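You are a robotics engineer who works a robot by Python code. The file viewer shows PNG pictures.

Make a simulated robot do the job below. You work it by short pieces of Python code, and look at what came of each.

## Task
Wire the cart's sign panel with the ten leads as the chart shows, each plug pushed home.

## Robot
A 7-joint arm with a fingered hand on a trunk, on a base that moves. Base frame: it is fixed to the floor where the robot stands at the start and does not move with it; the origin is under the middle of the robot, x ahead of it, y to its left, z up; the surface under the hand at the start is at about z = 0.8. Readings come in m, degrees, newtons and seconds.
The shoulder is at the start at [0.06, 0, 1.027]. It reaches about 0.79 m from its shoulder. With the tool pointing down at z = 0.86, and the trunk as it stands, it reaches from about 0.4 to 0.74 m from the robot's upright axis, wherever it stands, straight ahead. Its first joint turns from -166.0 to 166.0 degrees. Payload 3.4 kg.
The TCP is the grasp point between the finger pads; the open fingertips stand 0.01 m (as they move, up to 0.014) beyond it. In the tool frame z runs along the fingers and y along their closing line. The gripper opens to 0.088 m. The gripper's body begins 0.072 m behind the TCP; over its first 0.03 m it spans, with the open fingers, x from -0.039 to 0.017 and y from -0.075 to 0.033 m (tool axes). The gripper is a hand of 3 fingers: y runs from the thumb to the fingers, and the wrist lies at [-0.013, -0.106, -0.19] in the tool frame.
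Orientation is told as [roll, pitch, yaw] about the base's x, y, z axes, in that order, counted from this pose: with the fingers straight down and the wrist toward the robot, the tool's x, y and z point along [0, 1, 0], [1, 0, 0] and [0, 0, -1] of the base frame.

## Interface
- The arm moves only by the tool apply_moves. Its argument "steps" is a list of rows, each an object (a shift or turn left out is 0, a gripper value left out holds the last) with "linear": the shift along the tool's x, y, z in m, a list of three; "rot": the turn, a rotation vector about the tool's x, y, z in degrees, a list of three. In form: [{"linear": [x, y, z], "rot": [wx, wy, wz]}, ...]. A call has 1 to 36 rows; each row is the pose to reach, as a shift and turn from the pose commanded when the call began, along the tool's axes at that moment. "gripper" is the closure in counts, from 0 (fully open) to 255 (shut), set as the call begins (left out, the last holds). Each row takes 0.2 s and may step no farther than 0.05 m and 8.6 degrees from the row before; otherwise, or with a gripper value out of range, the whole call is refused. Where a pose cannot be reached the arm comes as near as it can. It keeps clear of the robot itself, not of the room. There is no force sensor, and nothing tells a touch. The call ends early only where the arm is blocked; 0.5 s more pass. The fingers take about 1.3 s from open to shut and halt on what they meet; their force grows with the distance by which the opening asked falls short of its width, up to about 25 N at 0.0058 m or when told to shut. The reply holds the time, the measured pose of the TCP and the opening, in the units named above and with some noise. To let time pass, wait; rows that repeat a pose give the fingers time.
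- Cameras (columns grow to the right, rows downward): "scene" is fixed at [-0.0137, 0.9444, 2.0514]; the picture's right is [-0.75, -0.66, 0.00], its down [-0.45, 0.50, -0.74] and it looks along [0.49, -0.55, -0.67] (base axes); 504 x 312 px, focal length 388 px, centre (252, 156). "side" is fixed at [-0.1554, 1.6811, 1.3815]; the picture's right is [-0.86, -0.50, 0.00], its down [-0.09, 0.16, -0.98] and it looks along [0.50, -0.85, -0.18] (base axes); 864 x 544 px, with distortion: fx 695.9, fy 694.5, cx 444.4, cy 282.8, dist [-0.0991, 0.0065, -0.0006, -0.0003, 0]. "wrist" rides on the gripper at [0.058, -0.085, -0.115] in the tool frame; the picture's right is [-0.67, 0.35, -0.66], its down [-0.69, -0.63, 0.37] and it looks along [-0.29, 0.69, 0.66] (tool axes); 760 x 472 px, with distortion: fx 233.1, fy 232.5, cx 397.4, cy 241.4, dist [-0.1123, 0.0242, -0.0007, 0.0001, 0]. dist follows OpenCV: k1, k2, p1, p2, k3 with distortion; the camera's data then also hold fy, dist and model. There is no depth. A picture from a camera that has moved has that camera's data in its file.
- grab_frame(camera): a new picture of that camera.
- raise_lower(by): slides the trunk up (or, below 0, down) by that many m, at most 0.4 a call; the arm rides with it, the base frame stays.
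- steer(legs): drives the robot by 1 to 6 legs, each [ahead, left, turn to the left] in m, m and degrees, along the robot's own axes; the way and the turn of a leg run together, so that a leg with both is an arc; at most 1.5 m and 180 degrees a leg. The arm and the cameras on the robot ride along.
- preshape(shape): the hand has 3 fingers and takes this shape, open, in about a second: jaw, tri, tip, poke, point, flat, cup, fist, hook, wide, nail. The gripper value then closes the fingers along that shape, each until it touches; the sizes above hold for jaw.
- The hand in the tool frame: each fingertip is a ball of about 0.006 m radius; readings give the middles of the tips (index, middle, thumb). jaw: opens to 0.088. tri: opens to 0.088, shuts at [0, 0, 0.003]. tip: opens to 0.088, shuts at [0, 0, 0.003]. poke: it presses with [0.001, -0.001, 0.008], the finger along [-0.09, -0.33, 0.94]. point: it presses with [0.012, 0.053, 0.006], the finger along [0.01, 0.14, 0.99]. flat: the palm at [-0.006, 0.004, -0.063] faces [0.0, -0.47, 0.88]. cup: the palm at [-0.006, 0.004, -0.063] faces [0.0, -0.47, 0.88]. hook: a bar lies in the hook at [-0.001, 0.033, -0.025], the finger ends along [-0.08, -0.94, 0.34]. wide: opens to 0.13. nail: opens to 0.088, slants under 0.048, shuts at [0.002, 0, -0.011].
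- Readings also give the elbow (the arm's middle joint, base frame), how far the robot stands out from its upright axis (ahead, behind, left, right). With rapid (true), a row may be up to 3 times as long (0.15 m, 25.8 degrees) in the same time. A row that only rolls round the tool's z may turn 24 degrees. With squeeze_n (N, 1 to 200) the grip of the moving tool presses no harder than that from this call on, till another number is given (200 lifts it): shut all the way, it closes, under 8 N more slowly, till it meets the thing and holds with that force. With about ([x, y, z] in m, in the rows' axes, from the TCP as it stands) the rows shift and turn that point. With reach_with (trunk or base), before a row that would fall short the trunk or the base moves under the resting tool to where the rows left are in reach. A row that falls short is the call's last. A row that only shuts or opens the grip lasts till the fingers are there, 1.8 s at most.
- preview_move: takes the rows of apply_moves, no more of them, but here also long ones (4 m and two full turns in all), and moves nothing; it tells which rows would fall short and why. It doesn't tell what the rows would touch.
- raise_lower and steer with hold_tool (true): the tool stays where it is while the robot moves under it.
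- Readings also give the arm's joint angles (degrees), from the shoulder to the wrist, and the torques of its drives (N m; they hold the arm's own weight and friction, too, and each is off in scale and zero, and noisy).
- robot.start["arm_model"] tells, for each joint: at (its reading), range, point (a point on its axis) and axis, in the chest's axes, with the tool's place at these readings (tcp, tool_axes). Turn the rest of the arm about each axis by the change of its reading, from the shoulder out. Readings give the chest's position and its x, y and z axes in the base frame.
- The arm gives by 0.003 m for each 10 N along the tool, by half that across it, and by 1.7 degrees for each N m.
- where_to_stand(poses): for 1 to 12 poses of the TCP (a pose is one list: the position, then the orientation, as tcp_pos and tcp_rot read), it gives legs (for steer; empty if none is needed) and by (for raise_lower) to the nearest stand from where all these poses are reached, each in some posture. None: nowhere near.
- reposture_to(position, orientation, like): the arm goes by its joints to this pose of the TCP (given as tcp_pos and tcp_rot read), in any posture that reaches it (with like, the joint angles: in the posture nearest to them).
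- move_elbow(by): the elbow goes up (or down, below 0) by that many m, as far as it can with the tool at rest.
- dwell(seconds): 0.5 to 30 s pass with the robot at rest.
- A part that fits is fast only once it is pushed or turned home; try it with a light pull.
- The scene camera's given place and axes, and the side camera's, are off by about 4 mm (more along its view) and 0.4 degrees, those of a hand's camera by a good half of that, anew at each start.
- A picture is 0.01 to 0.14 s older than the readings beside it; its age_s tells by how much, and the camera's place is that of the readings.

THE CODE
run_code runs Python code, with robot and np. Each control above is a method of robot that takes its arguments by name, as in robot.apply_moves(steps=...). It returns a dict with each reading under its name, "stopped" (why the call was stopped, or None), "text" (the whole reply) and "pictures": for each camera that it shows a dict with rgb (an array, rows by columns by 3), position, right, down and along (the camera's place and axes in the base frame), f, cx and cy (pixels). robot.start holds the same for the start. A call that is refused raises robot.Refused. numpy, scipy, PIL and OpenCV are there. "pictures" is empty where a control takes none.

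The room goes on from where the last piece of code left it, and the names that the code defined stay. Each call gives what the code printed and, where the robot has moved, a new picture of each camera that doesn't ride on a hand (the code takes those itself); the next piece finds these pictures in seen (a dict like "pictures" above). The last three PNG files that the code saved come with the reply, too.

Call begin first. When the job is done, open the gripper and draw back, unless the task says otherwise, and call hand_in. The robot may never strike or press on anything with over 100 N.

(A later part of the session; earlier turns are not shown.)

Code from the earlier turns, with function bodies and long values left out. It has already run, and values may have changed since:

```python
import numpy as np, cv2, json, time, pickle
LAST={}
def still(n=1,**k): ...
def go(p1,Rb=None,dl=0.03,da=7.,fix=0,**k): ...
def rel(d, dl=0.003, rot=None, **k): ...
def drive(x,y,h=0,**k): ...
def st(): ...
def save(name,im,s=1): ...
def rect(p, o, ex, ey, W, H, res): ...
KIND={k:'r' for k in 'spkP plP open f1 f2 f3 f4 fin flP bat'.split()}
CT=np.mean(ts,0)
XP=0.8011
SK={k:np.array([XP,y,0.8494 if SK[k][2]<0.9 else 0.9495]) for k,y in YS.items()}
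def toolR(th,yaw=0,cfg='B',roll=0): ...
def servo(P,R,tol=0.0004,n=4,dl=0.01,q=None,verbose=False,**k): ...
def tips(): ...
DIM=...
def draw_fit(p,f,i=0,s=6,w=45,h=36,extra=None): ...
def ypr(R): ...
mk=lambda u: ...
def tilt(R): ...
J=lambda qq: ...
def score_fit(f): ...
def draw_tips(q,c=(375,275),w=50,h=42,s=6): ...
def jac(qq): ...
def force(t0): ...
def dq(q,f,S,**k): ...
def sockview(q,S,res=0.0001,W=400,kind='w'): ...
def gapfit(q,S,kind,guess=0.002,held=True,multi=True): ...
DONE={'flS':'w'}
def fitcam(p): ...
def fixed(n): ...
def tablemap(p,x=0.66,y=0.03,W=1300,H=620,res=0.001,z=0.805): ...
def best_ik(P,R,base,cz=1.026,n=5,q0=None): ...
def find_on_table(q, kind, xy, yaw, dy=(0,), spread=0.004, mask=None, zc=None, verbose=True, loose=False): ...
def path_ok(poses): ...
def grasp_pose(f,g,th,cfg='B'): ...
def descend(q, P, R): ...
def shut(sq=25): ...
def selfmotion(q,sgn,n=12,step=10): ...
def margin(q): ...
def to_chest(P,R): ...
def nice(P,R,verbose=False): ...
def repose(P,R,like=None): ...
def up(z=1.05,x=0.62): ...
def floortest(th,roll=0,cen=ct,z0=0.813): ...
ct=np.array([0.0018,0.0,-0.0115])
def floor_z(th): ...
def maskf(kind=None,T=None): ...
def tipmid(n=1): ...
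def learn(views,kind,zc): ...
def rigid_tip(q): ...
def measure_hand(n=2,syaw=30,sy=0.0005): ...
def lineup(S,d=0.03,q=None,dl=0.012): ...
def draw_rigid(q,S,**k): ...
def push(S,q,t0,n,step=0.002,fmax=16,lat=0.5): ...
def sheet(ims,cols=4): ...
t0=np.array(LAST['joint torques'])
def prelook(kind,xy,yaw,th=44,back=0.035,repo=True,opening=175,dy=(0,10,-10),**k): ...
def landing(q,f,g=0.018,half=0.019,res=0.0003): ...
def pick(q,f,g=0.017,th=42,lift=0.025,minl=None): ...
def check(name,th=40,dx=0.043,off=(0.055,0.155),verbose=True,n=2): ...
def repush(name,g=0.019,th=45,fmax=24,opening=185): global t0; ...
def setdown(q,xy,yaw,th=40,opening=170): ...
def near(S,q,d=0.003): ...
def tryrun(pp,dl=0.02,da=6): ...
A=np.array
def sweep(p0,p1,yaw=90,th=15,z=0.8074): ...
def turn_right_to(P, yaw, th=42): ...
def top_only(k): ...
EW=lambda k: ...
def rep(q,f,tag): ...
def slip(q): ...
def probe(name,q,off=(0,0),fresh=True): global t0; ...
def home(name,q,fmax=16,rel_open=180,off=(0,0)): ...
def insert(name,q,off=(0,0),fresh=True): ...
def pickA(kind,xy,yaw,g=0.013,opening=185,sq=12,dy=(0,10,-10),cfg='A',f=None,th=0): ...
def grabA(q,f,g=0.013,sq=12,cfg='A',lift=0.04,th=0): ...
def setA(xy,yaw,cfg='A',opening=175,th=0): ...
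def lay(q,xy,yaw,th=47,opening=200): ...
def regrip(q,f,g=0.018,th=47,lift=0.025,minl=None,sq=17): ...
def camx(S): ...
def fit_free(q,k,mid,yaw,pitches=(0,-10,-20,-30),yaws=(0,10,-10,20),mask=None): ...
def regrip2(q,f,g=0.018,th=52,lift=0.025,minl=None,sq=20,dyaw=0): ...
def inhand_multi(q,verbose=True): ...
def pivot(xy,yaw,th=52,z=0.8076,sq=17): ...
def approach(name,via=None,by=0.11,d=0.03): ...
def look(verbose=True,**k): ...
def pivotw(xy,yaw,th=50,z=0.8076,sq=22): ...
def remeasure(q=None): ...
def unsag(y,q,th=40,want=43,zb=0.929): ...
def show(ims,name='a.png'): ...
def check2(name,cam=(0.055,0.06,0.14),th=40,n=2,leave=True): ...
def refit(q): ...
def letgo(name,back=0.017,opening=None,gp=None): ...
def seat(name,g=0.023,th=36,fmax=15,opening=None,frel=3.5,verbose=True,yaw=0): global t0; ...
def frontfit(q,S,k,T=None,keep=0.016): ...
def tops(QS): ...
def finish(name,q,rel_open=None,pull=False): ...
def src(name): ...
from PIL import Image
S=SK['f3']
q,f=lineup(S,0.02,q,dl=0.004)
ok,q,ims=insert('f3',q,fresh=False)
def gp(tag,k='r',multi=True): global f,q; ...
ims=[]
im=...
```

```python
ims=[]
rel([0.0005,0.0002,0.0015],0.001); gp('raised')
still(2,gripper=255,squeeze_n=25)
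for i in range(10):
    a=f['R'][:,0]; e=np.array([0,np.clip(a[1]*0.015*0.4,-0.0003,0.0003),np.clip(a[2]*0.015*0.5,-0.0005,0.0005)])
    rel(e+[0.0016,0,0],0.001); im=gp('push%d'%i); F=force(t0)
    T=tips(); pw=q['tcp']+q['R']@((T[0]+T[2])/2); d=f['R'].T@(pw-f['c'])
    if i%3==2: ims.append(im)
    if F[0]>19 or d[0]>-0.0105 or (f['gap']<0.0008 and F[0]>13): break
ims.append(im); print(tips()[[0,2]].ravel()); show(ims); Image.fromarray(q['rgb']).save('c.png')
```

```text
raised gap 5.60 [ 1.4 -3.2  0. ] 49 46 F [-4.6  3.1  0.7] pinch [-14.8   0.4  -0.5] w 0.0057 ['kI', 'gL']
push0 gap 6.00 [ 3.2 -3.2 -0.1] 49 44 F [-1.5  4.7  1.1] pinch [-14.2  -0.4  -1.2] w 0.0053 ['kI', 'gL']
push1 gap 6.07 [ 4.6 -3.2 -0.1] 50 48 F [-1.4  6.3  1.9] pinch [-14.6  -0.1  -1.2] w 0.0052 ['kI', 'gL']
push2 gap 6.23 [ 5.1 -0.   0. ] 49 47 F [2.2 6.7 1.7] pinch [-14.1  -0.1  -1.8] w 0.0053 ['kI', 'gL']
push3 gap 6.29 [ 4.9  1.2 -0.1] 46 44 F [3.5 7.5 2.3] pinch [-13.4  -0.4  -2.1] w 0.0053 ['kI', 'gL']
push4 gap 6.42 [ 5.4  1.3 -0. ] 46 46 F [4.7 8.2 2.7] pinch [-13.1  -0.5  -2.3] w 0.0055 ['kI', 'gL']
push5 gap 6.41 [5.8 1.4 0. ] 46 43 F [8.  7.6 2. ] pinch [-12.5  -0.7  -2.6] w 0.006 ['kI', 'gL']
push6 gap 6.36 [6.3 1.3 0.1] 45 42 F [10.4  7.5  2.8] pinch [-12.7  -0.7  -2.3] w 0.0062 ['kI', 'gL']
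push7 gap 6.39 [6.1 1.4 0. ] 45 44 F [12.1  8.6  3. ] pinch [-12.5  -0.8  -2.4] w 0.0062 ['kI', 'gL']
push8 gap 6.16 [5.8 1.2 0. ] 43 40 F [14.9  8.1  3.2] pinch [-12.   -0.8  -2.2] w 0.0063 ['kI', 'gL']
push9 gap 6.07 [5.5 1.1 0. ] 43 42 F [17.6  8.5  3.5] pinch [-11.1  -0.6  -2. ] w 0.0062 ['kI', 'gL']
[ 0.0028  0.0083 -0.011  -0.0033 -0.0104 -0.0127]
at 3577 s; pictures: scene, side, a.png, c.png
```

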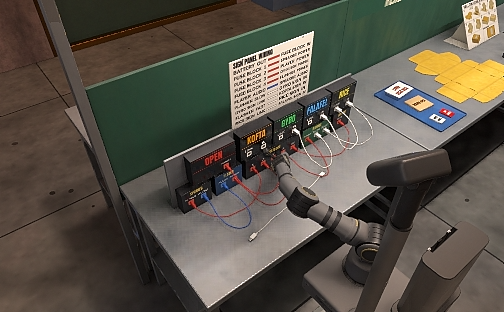

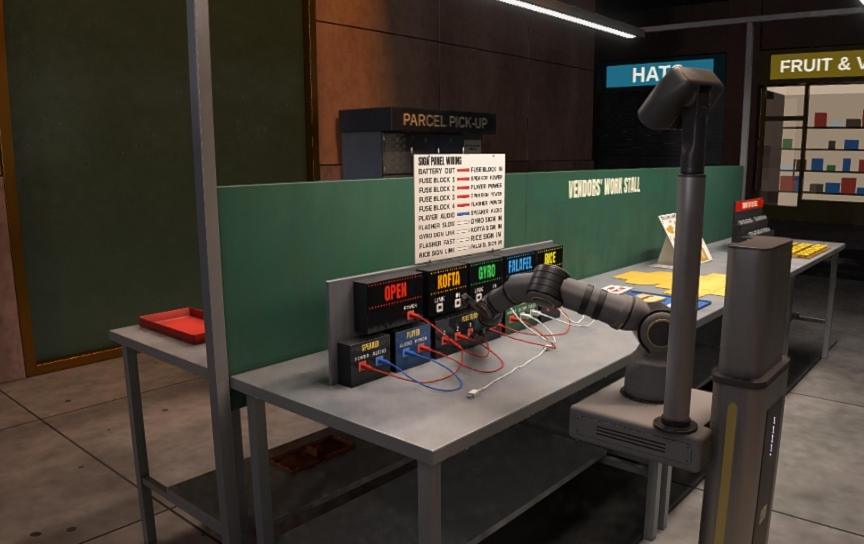

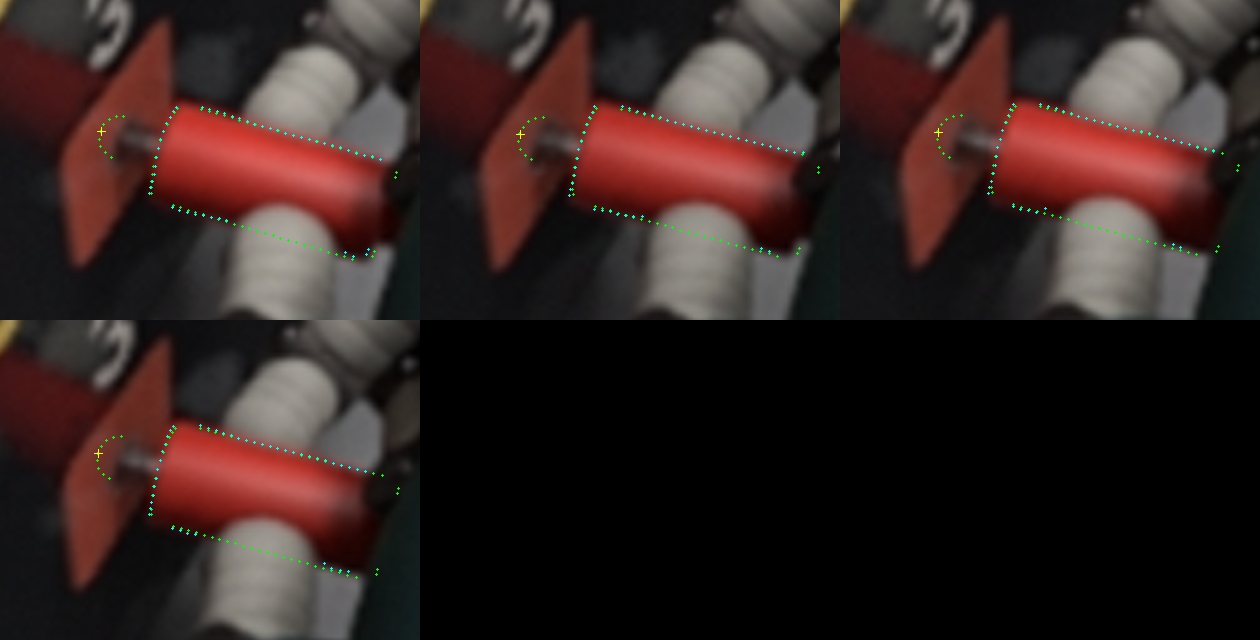

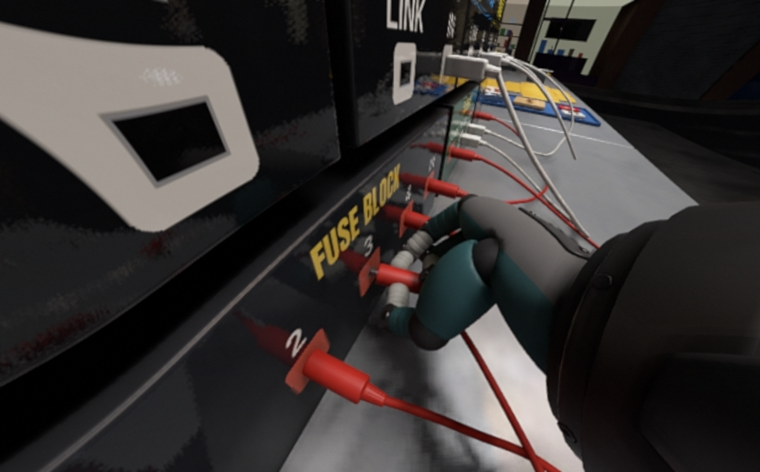

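```python
def pinch():
    T=tips(); pw=q['tcp']+q['R']@((T[0]+T[2])/2); return f['R'].T@(pw-f['c']), pw-S, q['R']@(T[2]-T[0])
ims=[]
for i in range(8):
    rel([-0.001,-0.0003,0],0.001); still(1)
    if force(t0)[0]<7: break
gp('eased'); print((np.array(pinch())*1000).round(1).tolist())
still(4,gripper=255,squeeze_n=8); ims.append(gp('sq8')); print((np.array(pinch())*1000).round(1).tolist())
still(4,gripper=255,squeeze_n=2); ims.append(gp('sq2')); print((np.array(pinch())*1000).round(1).tolist())
show(ims)
```

```text
eased gap 5.60 [ 2.8 -0.1 -0. ] 45 43 F [6.2 6.5 3.2] pinch [-11.5  -0.7  -1.7] w 0.0062 ['kI', 'gL']
[[-11.5, -0.7, -1.7], [-17.0, -1.7, -1.4], [-5.2, 17.6, -0.5]]
sq8 gap 5.12 [-0.8 -1.8  0. ] 44 41 F [4.9 4.4 1.1] pinch [-11.4   0.5  -1.5] w 0.0072 ['kI', 'gL']
[[-11.4, 0.5, -1.5], [-16.4, 0.7, -1.9], [-7.1, 19.2, -0.6]]
sq2 gap 4.92 [-3.2 -4.3  0.2] 38 38 F [ 1.9  3.8 -0.9] pinch [-7.9  0.5  1.1] w 0.0082 ['kI', 'gL']
[[-7.9, 0.5, 1.1], [-12.9, 1.2, 0.3], [-4.8, 21.8, -0.8]]
at 3585 s; pictures: scene, side, a.png
```

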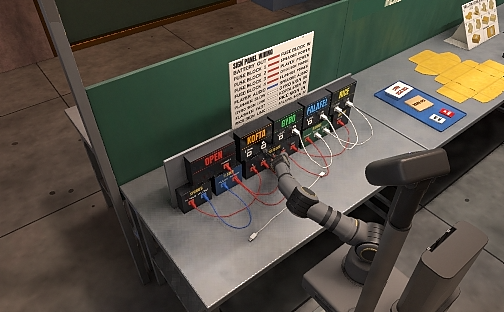

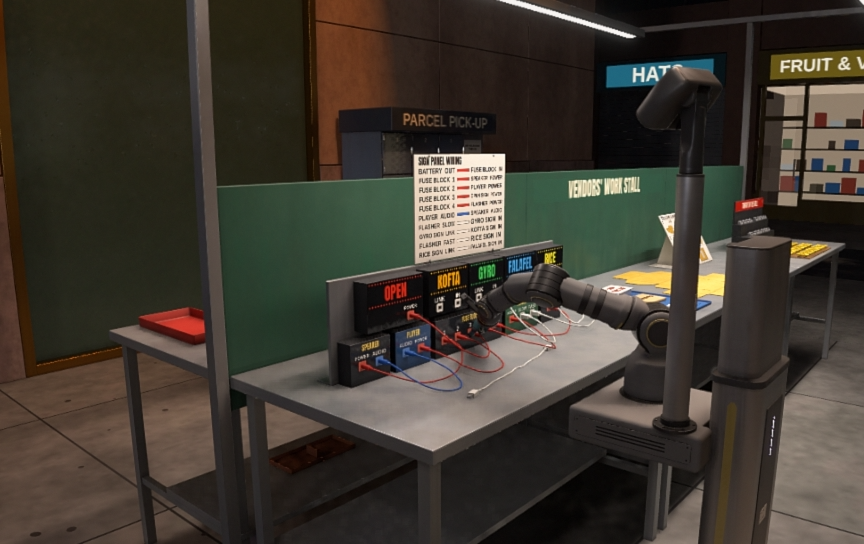

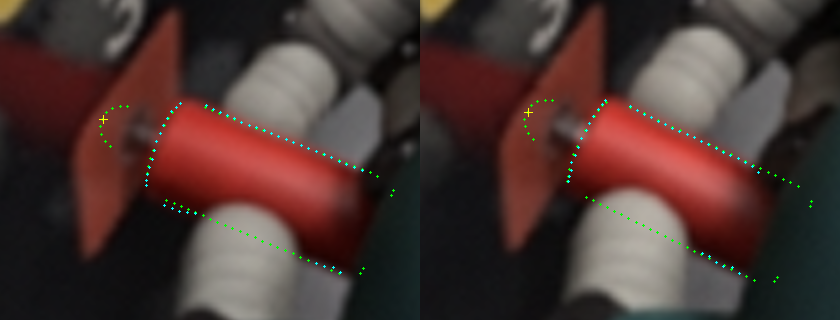

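```python
ims=[]
still(2,gripper=255,squeeze_n=1)
for i in range(12):
    d,pw,dt=pinch()
    e=np.array([-0.002,np.clip(-pw[1]*0.5,-0.0004,0.0004),np.clip((0.0005-pw[2])*0.5,-0.0005,0.0005)])
    rel(e,0.001); im=gp('back%d'%i); d,pw,dt=pinch(); print('    ',(np.array([pw,dt])*1000).round(1).tolist())
    if i%3==2: ims.append(im)
    if f['gap']>0.0062 or d[0]<-0.0205: break
ims.append(im); show(ims)
```

```text
back0 gap 5.19 [-4.1 -4.8  0.2] 35 34 F [-0.4  3.4 -1.1] pinch [-7.9  0.5  0.7] w 0.0075 ['kI', 'gL']
     [[-13.0, 1.4, -0.2], [-3.1, 22.1, 1.0]]
back1 gap 5.22 [-4.8 -4.8  0.3] 40 39 F [-2.4  2.7 -1.1] pinch [-9.4  0.2  1.8] w 0.0076 ['kI', 'gL']
     [[-14.7, 1.4, 0.7], [-3.2, 22.2, 1.7]]
back2 gap 5.08 [-3.8 -6.   0.4] 47 43 F [-2.   1.4 -2.1] pinch [-11.2   0.2   2.2] w 0.0073 ['kI', 'gL']
     [[-16.4, 1.3, 0.7], [-4.3, 21.4, 0.5]]
back3 gap 5.31 [-3.3 -5.4  0.2] 48 44 F [-2.9  0.4 -0.7] pinch [-12.7  -0.3   2.4] w 0.0073 ['kI', 'gL']
     [[-18.2, 0.7, 0.9], [-3.5, 21.6, 0.1]]
back4 gap 4.95 [-2.5 -5.7  0.1] 48 41 F [-3.2  0.5 -1. ] pinch [-14.7  -0.5   1.3] w 0.0074 ['kI', 'gL']
     [[-19.7, 0.3, -0.3], [-3.5, 21.6, 0.1]]
back5 gap 4.93 [-1.6 -4.8  0.2] 48 41 F [-1.1 -0.4 -1.1] pinch [-17.1  -0.4   2. ] w 0.0073 ['kI', 'gL']
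     [[-22.1, 0.2, 0.4], [-3.4, 21.6, 0.1]]
back6 gap 5.24 [-1.1 -5.1 -0.1] 50 46 F [-1.7  0.1 -1.3] pinch [-18.3  -0.1   1.8] w 0.0073 ['kI', 'gL']
     [[-23.6, 0.4, -0.0], [-3.5, 21.6, 0.1]]
back7 gap 5.44 [-1.2 -3.6  0.2] 51 49 F [-2.7  0.4  0.1] pinch [-19.5   0.1   1.9] w 0.0073 ['kI', 'gL']
     [[-25.0, 0.5, 0.6], [-3.0, 23.0, 0.6]]
back8 gap 5.65 [-1.7 -3.2  0.1] 52 45 F [-1.6  0.4 -1.2] pinch [-22.2  -0.1   1.9] w 0.0073 ['kI', 'gL']
     [[-28.0, 0.6, 0.6], [-2.9, 23.0, 0.6]]
at 3597 s; pictures: scene, side, a.png
```

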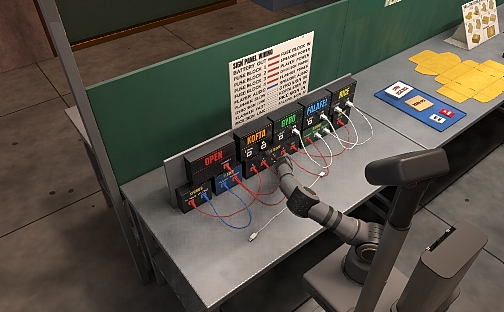

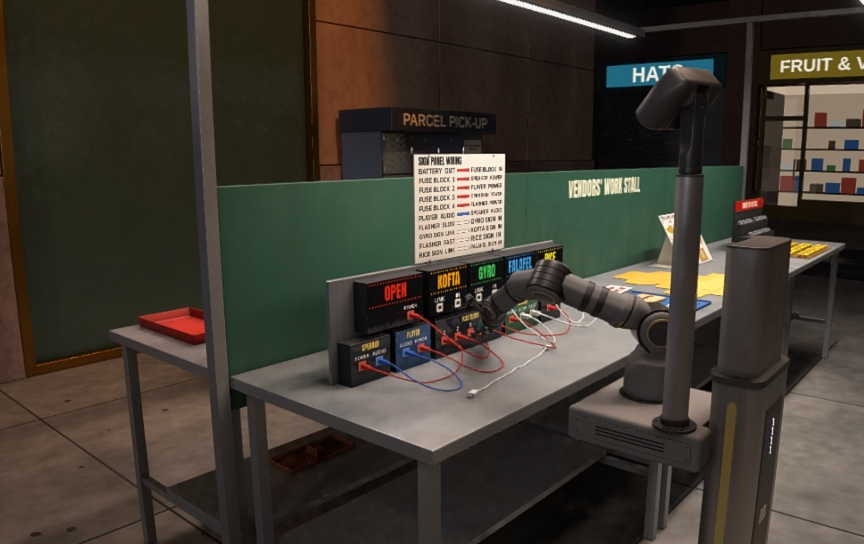

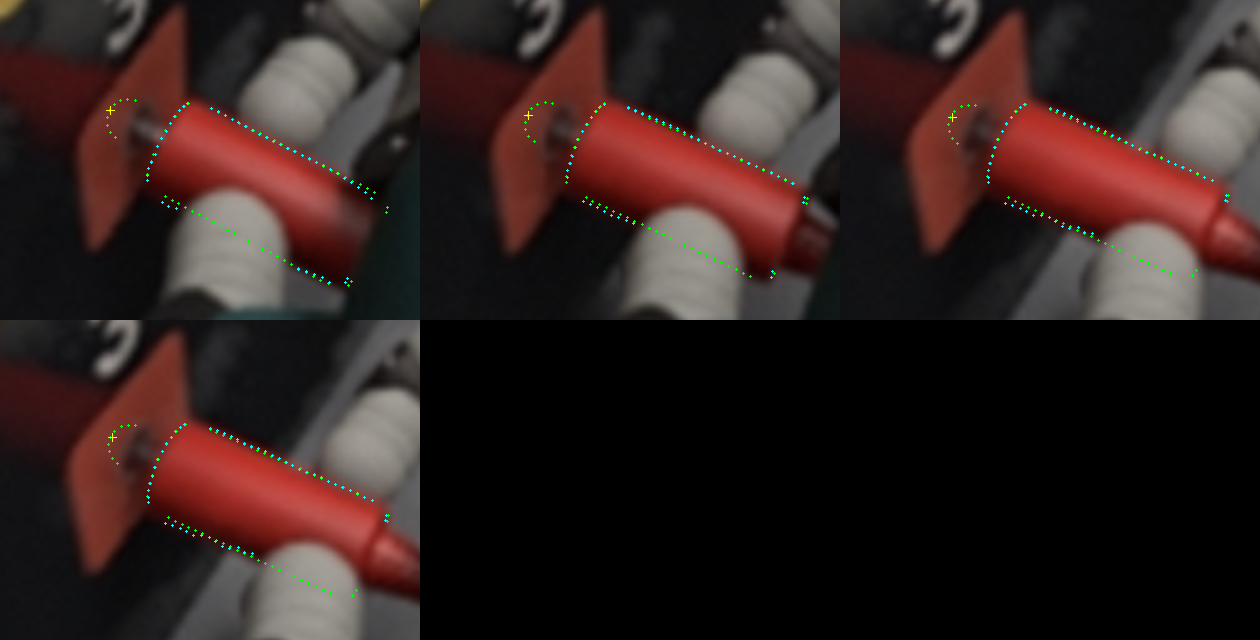

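```python
ims=[]
still(2,gripper=192); ims.append(gp('open')); print((np.array(pinch())*1000).round(1).tolist())
R=toolR(39,-6.5); G=f['c']-f['R'][:,0]*0.021; print('G-S',((G-S)*1000).round(1))
G[1]=0.5*(G[1]+S[1]); G[2]=0.5*(G[2]+S[2])
P=G-R@ct; print('cam clearance at home %.3f'%(XP-(P+[0.006,0,0]+R@CT)[0]))
q=servo(P,R,q=q,n=3,tol=0.0006,dl=0.003); ims.append(gp('placed')); print((np.array(pinch())*1000).round(1).tolist())
show(ims)
```

```text
open gap 5.60 [-1.5 -2.9  0.1] 57 51 F [-0.4  0.4 -0.1] pinch [-22.5  -1.7   1.2] w 0.0212 ['kI', 'gL']
[[-22.5, -1.7, 1.2], [-28.2, -1.1, -0.1], [-2.6, 34.5, 0.2]]
G-S [-26.6   0.6  -1.2]
cam clearance at home 0.032
placed gap 5.53 [-3.4 -4.   0.1] 61 50 F [-2.   0.7  0.8] pinch [-20.6  -1.2   0.3] w 0.0211 ['kI', 'gL']
[[-20.6, -1.2, 0.3], [-26.1, 0.3, -1.4], [2.6, 34.0, 0.6]]
at 3603 s; pictures: scene, side, a.png
```

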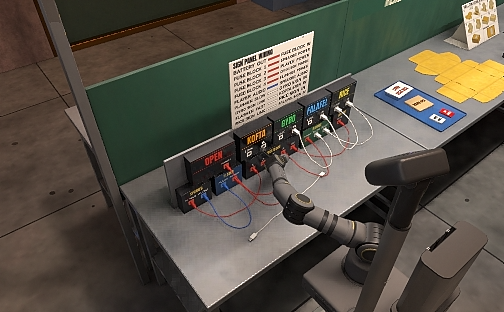

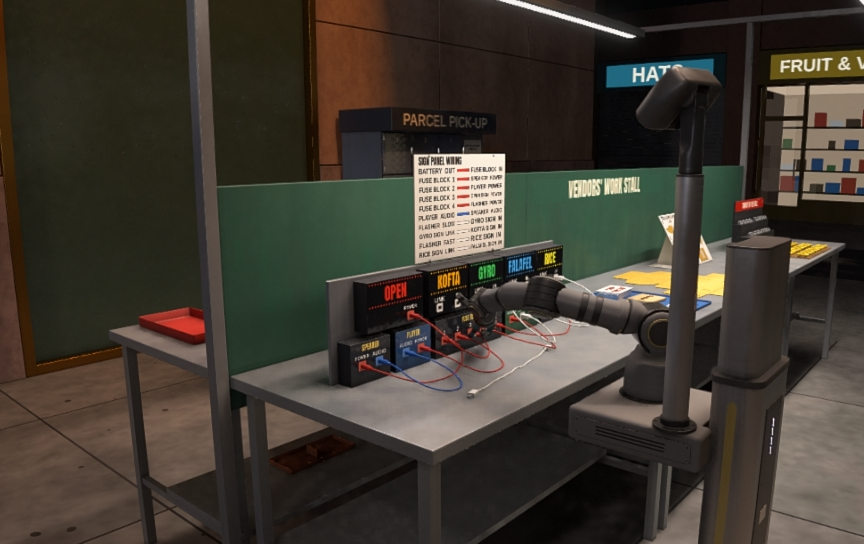

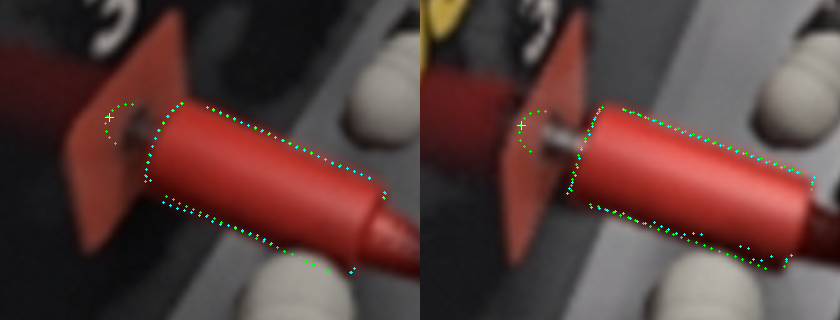

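```python
ims=[]
q=look(False); t0=np.array(LAST['joint torques'])
still(1,gripper=255,squeeze_n=5); still(3); gp('sq5'); print('    ',(np.array(pinch()[1:])*1000).round(1).tolist())
still(3,gripper=255,squeeze_n=14); ims.append(gp('sq14')); print('    ',(np.array(pinch()[1:])*1000).round(1).tolist())
rel([0.0003,0,0.001],0.001); gp('up'); t0=np.array(LAST['joint torques'])
for i in range(10):
    a=f['R'][:,0]; e=np.array([0,np.clip(a[1]*0.02*0.3,-0.0003,0.0003),np.clip(a[2]*0.02*0.4,-0.0004,0.0004)])
    rel(e+[0.0016,0,0],0.001); im=gp('push%d'%i); F=force(t0); d,pw,dt=pinch(); print('    ',(np.array([pw,dt])*1000).round(1).tolist())
    if i%3==2: ims.append(im)
    if F[0]>16 or d[0]>-0.0155 or (f['gap']<0.0010 and F[0]>12): break
ims.append(im); show(ims); Image.fromarray(q['rgb']).save('c.png')
```

```text
sq5 gap 5.58 [-5.1 -3.3  0.1] 51 49 F [0.4 0.5 1.1] pinch [-20.9   0.7   0.4] w 0.0082 ['kI', 'gL']
     [[-26.4, 2.9, -1.0], [0.1, 21.3, 2.1]]
sq14 gap 5.66 [-5.7 -3.3  0.2] 51 49 F [ 0.2 -0.3 -0.4] pinch [-20.3   0.3   0.2] w 0.0063 ['kI', 'gL']
     [[-25.8, 2.7, -1.2], [0.6, 19.8, 1.1]]
up gap 5.63 [-4.8 -2.8  0.1] 49 46 F [ 1.9 -0.4  1.2] pinch [-19.9   0.1   1. ] w 0.0062 ['kI', 'gL']
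push0 gap 5.69 [-4.1 -2.   0.1] 48 48 F [2.7 0.4 0.8] pinch [-19.3  -0.2   1.5] w 0.0065 ['kI', 'gL']
     [[-25.0, 1.4, 0.7], [0.6, 20.1, 1.5]]
push1 gap 5.29 [-2.5 -0.9  0. ] 50 49 F [4.3 0.6 1. ] pinch [-20.2   0.1   1.2] w 0.0066 ['kI', 'gL']
     [[-25.5, 0.8, 0.9], [-2.0, 20.3, 0.2]]
push2 gap 5.11 [-2.1 -0.6  0. ] 50 50 F [5.  0.2 0.7] pinch [-19.9  -0.2   1. ] w 0.0066 ['kI', 'gL']
     [[-25.0, 0.3, 1.0], [-2.0, 20.3, 0.2]]
push3 gap 4.58 [-2.1  0.1 -0. ] 50 49 F [ 7.  -0.5  0.8] pinch [-18.9   0.4   0.8] w 0.0068 ['kI', 'gL']
     [[-23.5, 0.8, 1.1], [-3.3, 18.9, -0.0]]
push4 gap 2.65 [-1.6 -0.7  0. ] 50 46 F [ 6.1 -0.7 -0.4] pinch [-18.    0.6   1.2] w 0.0072 ['kI', 'gL']
     [[-20.6, 0.8, 1.2], [-3.3, 18.9, -0.0]]
push5 gap 4.01 [-0.8 -0.7  0. ] 28 28 F [ 5.6 -1.2  0.7] pinch [-13.7   0.8   2.4] w 0.0068 ['kI', 'gL']
     [[-17.7, 0.7, 2.5], [-1.3, 18.5, 1.0]]
at 3613 s; pictures: scene, side, a.png, c.png
```

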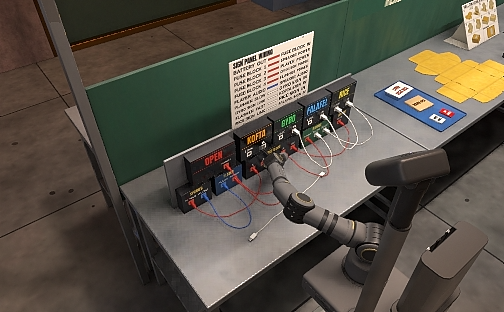

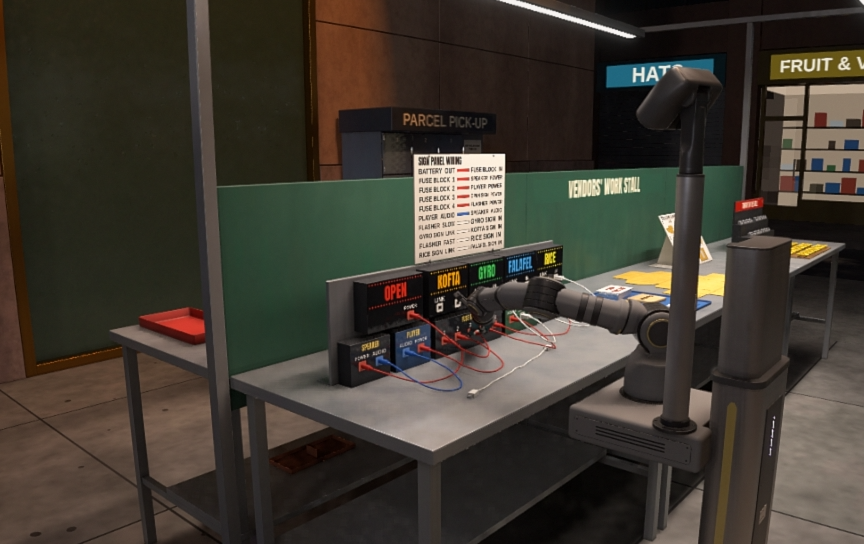

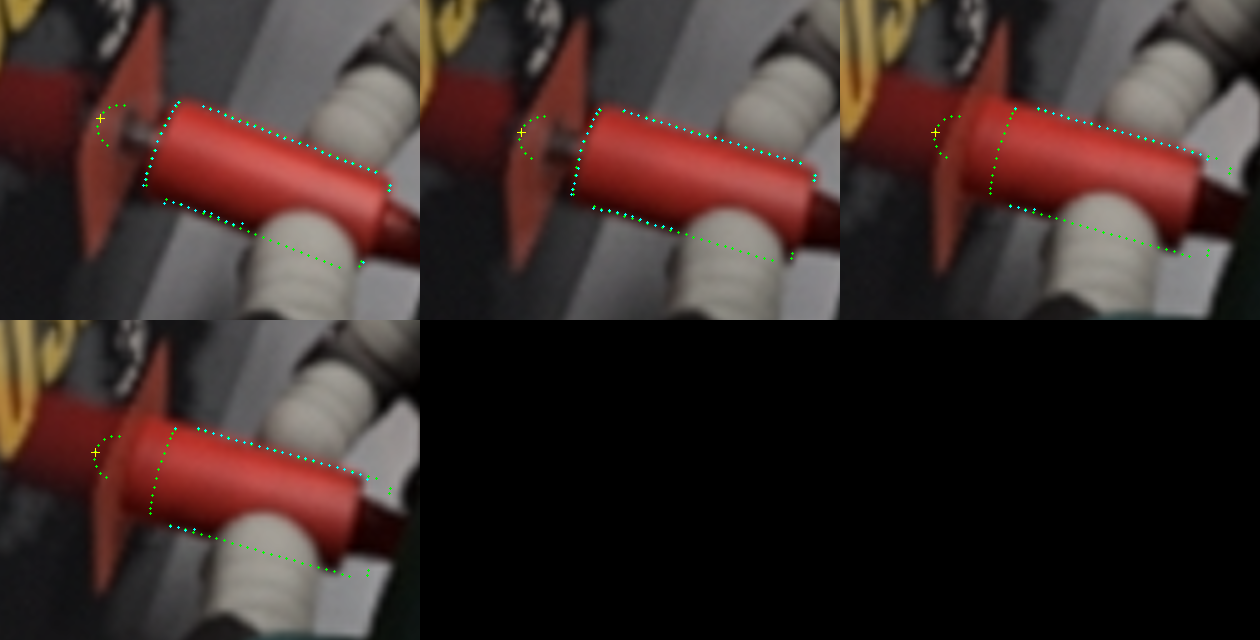

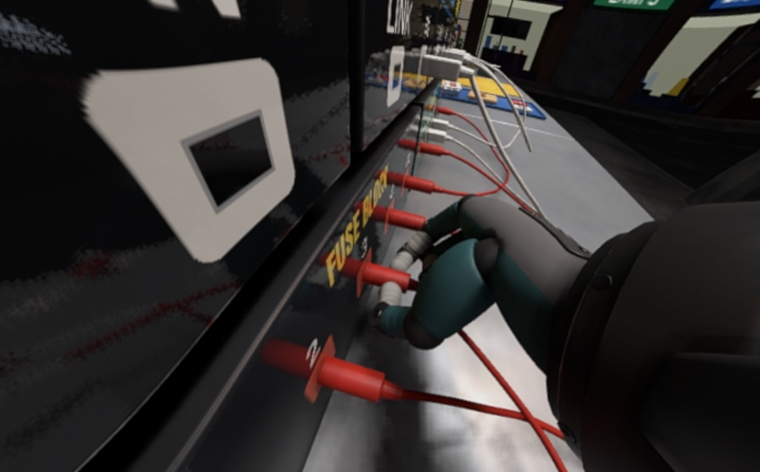

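```python
def gp(tag,k='r',multi=True,guess=0.0005):
    global q,f
    q=look(False); f=gapfit(q,S,k,guess,multi=multi); F=force(t0)
    T=tips(); pw=q['tcp']+q['R']@((T[0]+T[2])/2); d=f['R'].T@(pw-f['c'])
    print(tag,'gap %.2f'%(f['gap']*1000),ypr(f['R']),f['n'],f['inl'],'F',F.round(1),'pinch',(d*1000).round(1),'w',LAST['gripper_width'],q['nob'],'cam %.3f'%(XP-q['position'][0]))
    return draw_fit(q,f,s=5,w=42,h=32)
ims=[gp('in')]
still(2,gripper=255,squeeze_n=20)
for i in range(4):
    rel([0.0014,0,0],0.001); im=gp('firm%d'%i)
    if force(t0)[0]>13 or XP-q['position'][0]<0.025: break
ims.append(im)
for i in range(10):
    rel([-0.0014,0,0],0.001); still(1)
    if force(t0)[0]<3.5: break
letgo('f3',back=0.019,opening=188); ims.append(gp('released')); DONE['f3']='r'
rel([-0.02,0,0.04],0.012)
ims.append(check('f3')[:320]); show(ims); st()
```

```text
in gap 0.11 [-1.4  0.1 -0. ] 40 36 F [ 5.3 -1.1  0.9] pinch [-17.6   1.6   2.1] w 0.0068 ['kI', 'gL'] cam 0.030
firm0 gap -0.28 [-2.7  1.3 -0. ] 42 38 F [ 8.5 -1.3  0.8] pinch [-17.5   0.6   0.9] w 0.0063 ['kI', 'gL'] cam 0.029
firm1 gap -0.43 [-2.6  1.5 -0. ] 41 37 F [9.7 0.  1.1] pinch [-17.3   0.8   1. ] w 0.0063 ['kI', 'gL'] cam 0.029
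firm2 gap -0.52 [-2.1  1.3 -0. ] 42 36 F [11.4 -1.1  0.1] pinch [-17.7   0.7   0.7] w 0.0066 ['kI', 'gL'] cam 0.029
firm3 gap -0.38 [-2.4  1.4 -0. ] 43 38 F [ 9.5 -0.  -0.5] pinch [-16.6   0.7   1.2] w 0.0067 ['kI'] cam 0.027
released gap 0.11 [ 0.3 -1.4  0. ] 52 46 F [-1.7  0.2 -0.8] pinch [-35.9  -0.7  22.5] w 0.0236 ['kI', 'gL'] cam 0.047
f3 gap [0.15, 0.2] [-0.3 -0.5  0. ] 56 56 ['gL']
t 3633.6 tcpT [ 0.7562 -0.0263  0.8858] rpyT [ 40.1   0.  -90. ] w 0.0236 q [-32.3, 56.2, -62.0, 88.5, 26.2, 17.5, 85.4] base [0.115 0.155 0.15 ] chestz 0.9878
at 3634 s; pictures: scene, side, a.png
```

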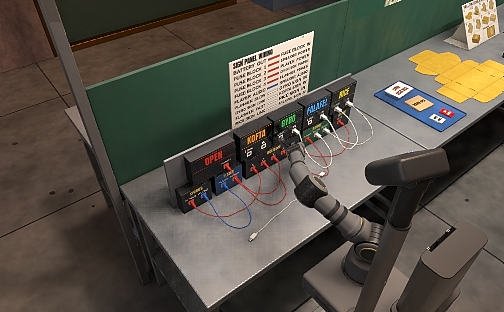

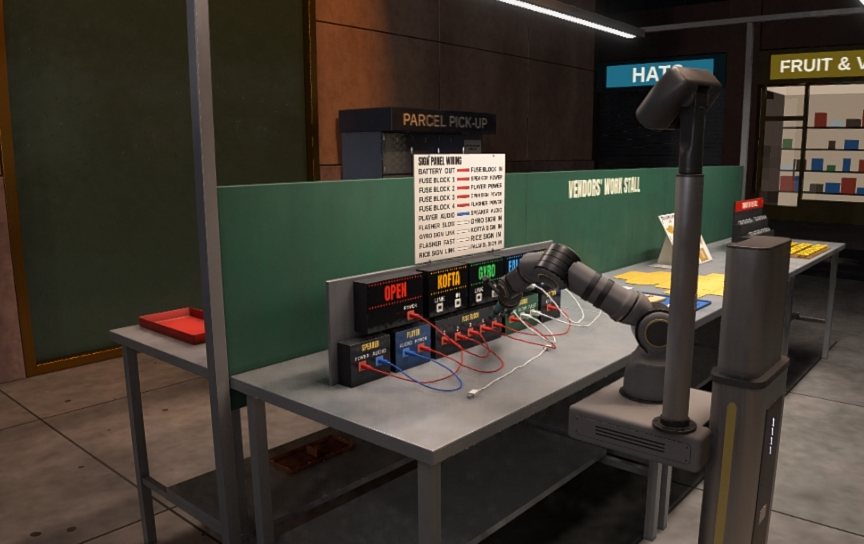

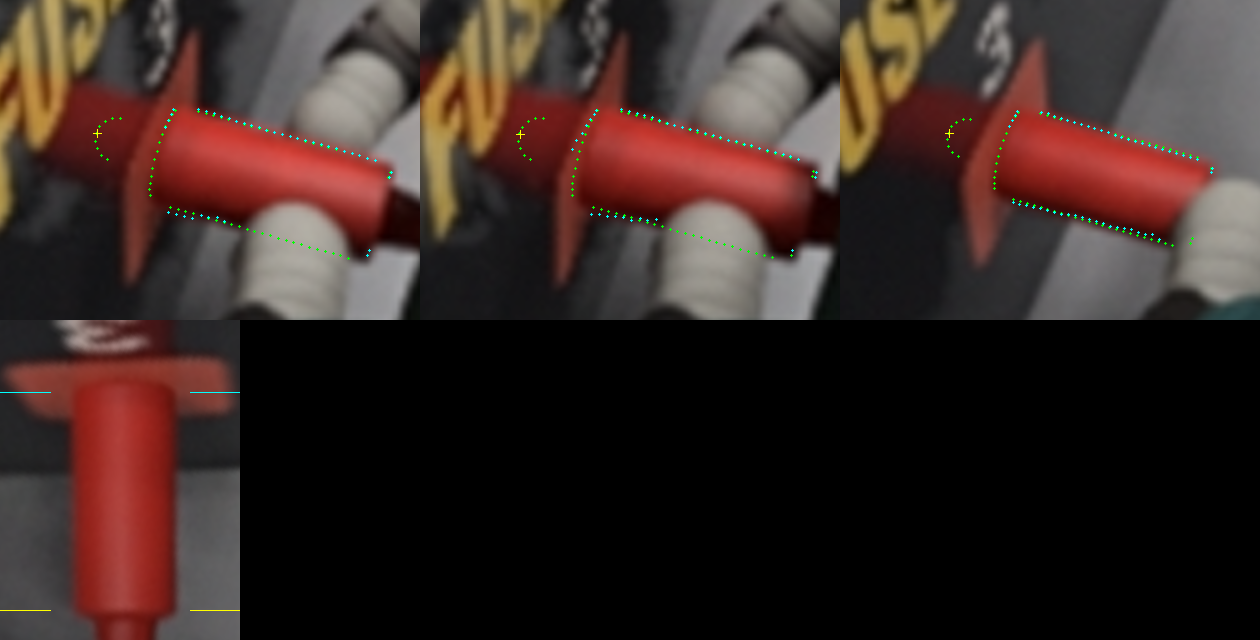

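```python
def strip(q,name):
    S=SK[name]; k=KIND[name]; L=DIM[k]['L']
    v=q['position']-S; v[0]=0; v/=np.linalg.norm(v); e=np.cross(v,[1.,0,0])
    im=rect(q,S-[0.016,0,0],e,[-1,0,0],240,400,0.000125)
    for x,col in[(0,(0,255,255)),(L,(255,255,0))]:
        y=int(round(199.5+(x-0.016)/0.000125)); cv2.line(im,(0,y),(50,y),col,1); cv2.line(im,(190,y),(240,y),col,1)
    cv2.putText(im,name,(3,390),0,0.6,(0,255,0),1); return im
ims=[]
for y,names in [(-0.02,['f4','f3','fin']),(0.04,['f2','f3']),(0.10,['f1','f2'])]:
    go(A((0.735,y,0.895)),toolR(40,0),dl=0.012); q=look(False)
    for n in names:
        f=gapfit(q,SK[n],'r',0.0005,held=False); print(y,n,'gap %.2f'%(f['gap']*1000),ypr(f['R']),f['n'],f['inl'],q['nob']); ims.append(strip(q,n))
    if y<0: Image.fromarray(q['rgb']).save('c.png')
save('a.png',np.hstack(ims))
```

```text
-0.02 f4 gap 0.10 [-1.5  0.4 -0. ] 61 59 ['gL', 'faL']
-0.02 f3 gap 0.58 [-0.6  2.6 -0. ] 65 64 ['gL', 'faL']
-0.02 fin gap -0.31 [-1.4 -1.6  0. ] 57 53 ['gL', 'faL']
0.04 f2 gap 0.23 [-0.4  1.6  0. ] 65 63 ['kI', 'gL', 'faL']
0.04 f3 gap -0.52 [-0.7 -0.2  0. ] 56 56 ['kI', 'gL', 'faL']
0.1 f1 gap 0.01 [-3.   2.  -0.1] 62 56 ['kL', 'kI', 'gL']
0.1 f2 gap -0.24 [-0.6 -0.4  0. ] 57 54 ['kL', 'kI', 'gL']
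at 3639 s; pictures: scene, side, c.png, a.png
```

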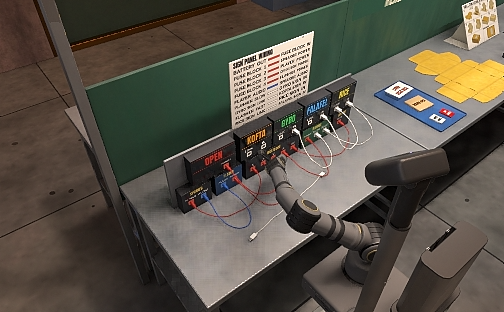

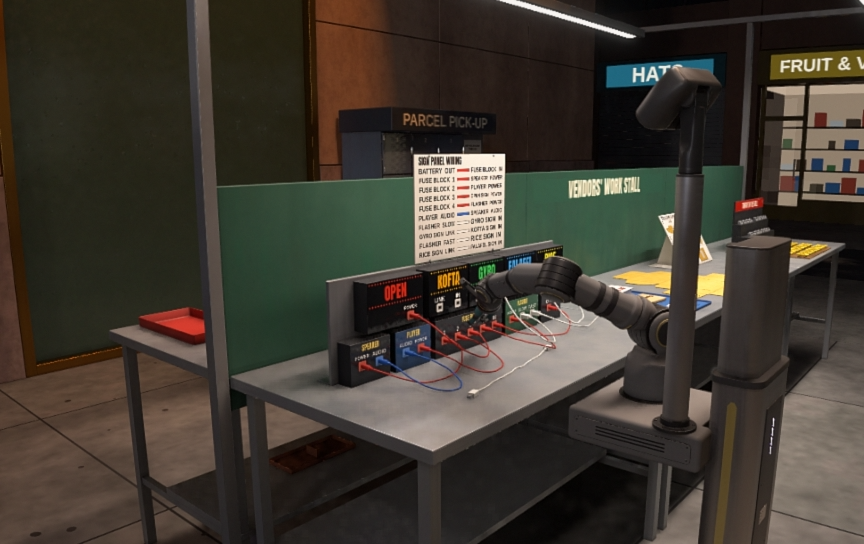

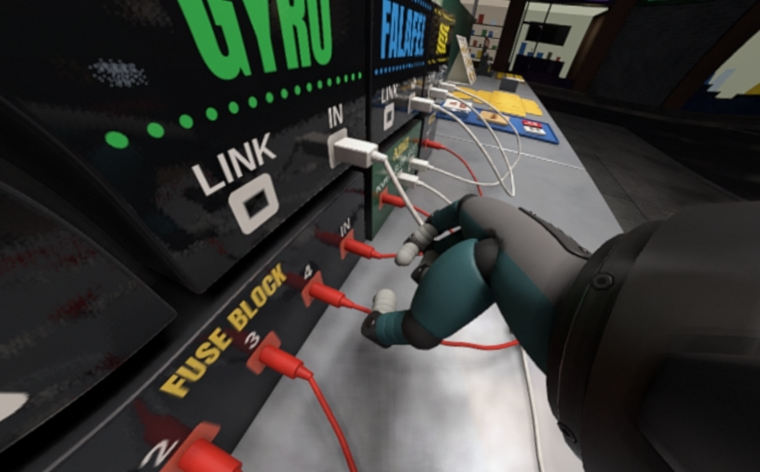

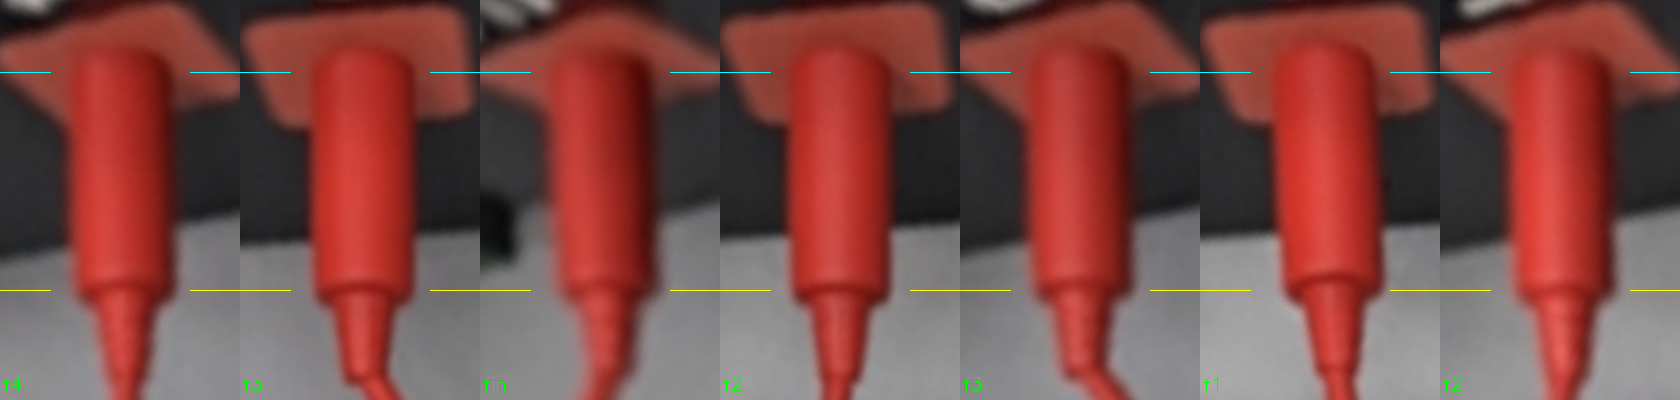

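```python
go(A((0.66,0.12,0.95)),toolR(40,0),dl=0.015)
drive(0.04,0.30,hold_tool=True)
ps=[]
for P,yw in [((0.58,0.26,1.0),0),((0.58,-0.02,0.98),0)]:
    if tryrun([(A(P),toolR(40,yw))]):
        q=look(); ps.append(q)
st()
ims=[tablemap(p_,0.60,0.15,1000,520,0.0008) for p_ in ps]
Image.fromarray(np.vstack(ims)).save('a.png')
save('b.png',tablemap(fixed('scene'),0.60,0.15,1000,520,0.0008))
Image.fromarray(np.hstack([p_['rgb'] for p_ in ps])).save('c.png')
```

```text
loc ['kL', 'kI', 'gL'] rms 0.01 dP [0.4 1.6 0.4] dR [-0.02 -0.02  0.05]
loc ['gL', 'faL'] rms 0.01 dP [ 0.5  0.3 -0. ] dR [ 0.06 -0.01 -0.01]
t 3652.0 tcpT [ 0.5791 -0.0198  0.9797] rpyT [ 40.    0.1 -90. ] w 0.0236 q [-11.5, 28.2, -53.8, 97.1, 21.6, 15.1, 57.7] base [0.033 0.296 0.15 ] chestz 0.9879
at 3652 s; pictures: scene, side, a.png, b.png, c.png
```

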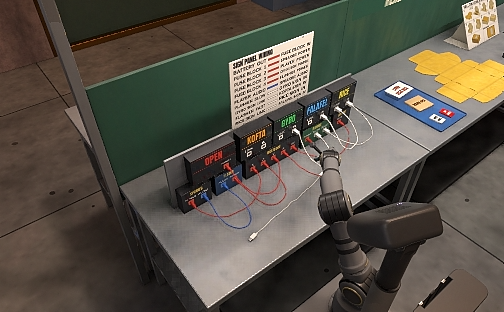

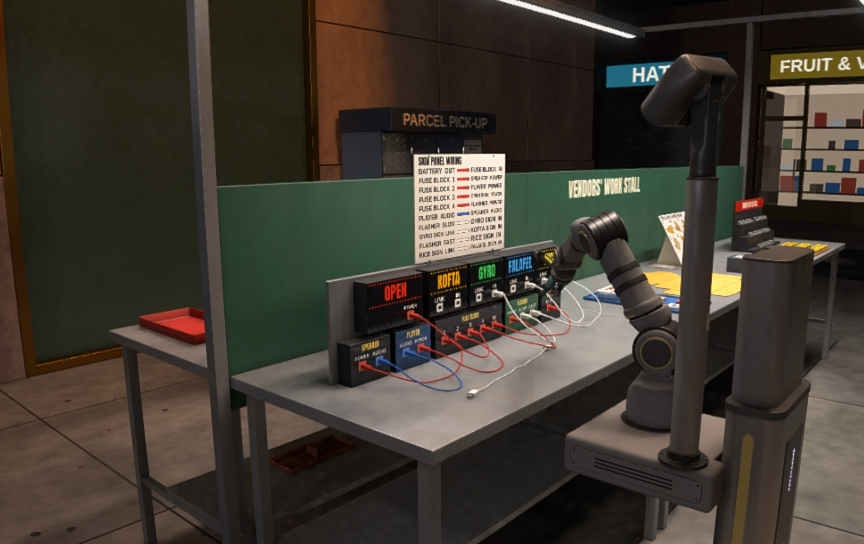

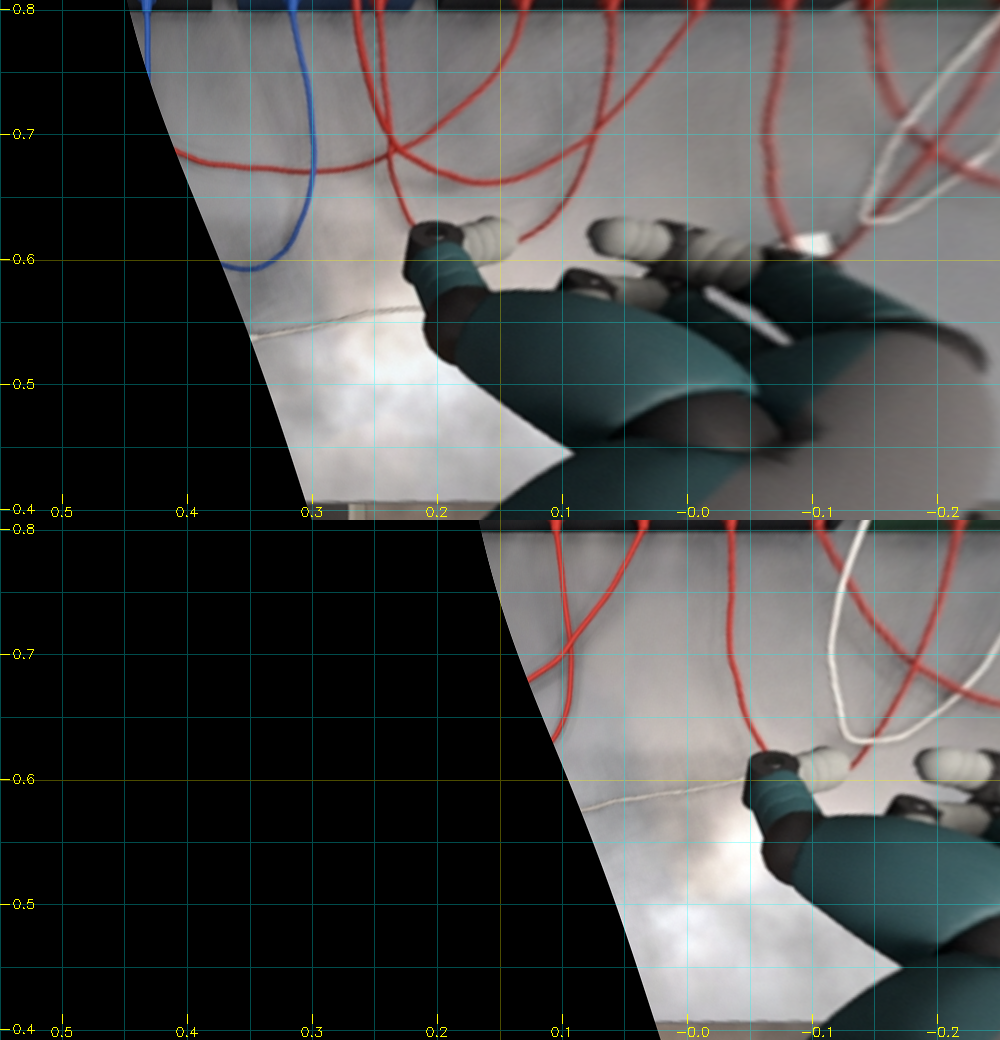

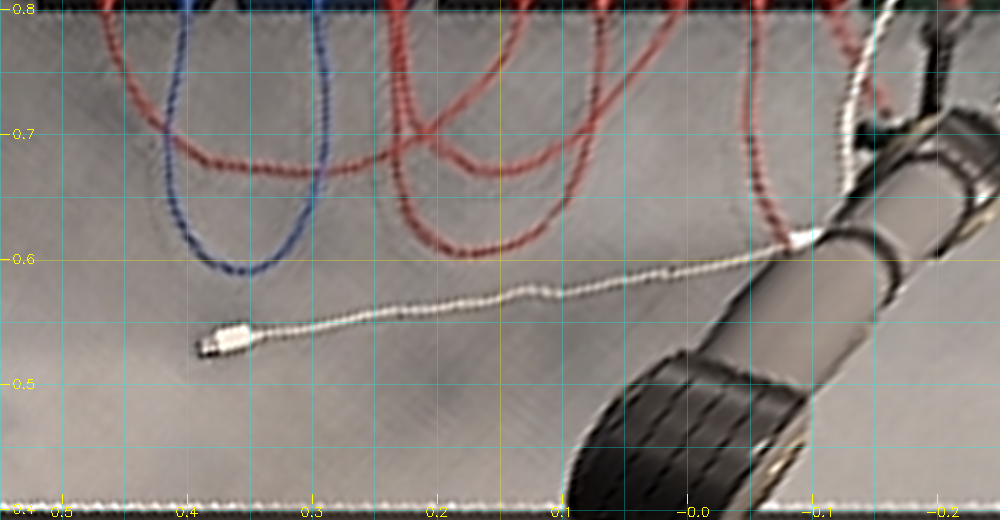

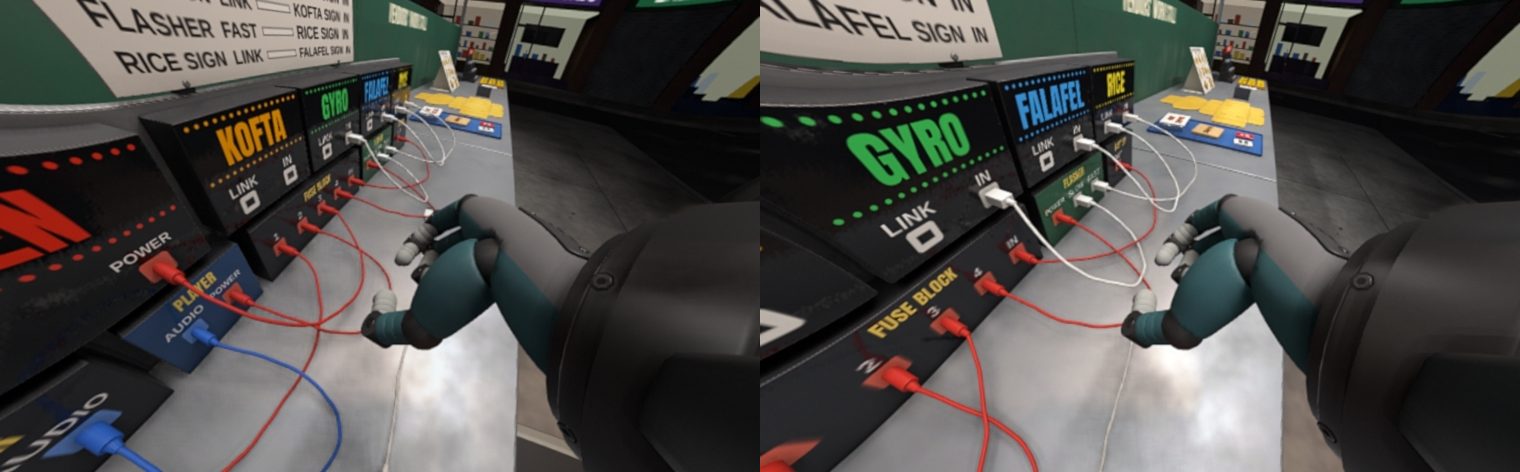

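```python
up(1.05,0.58)
drive(0.0,0.40); st()
R=toolR(35,103); P=A([0.536,0.365,0.807])-R@ct
print(nice(P,R,True)); R2=toolR(35,100); P2=A([0.49,0.475,0.807])-R2@ct; print(nice(P2,R2,True))
```

```text
t 3655.4 tcpT [0.5432 0.0844 1.0511] rpyT [ 40.   -0.3 -90. ] w 0.0236 q [-15.8, 25.1, -60.8, 89.1, 17.4, 26.5, 60.2] base [0.005 0.406 0.15 ] chestz 0.9883
[(37, array([ 35.,  44.,  14.,  96.,  59.,  45., -72.])), (36, array([ 63.,  59.,  53.,  96.,  10.,  31., -42.])), (36, array([ 63.,  58.,  52.,  96.,  13.,  32., -43.]))]
[ 35.1909  44.0256  14.4276  95.7101  59.3669  44.7677 -71.9969]
[(17, array([ 27.,  32.,  19., 119.,  86.,  32., -88.])), (9, array([ 63.,  53.,  60., 119.,  15.,   9., -37.])), (9, array([ 55.,  45.,  51., 119.,  58.,  14., -74.]))]
[ 27.1759  32.1725  18.7937 118.8534  85.7596  31.543  -88.3204]
at 3655 s; pictures: scene, side
```

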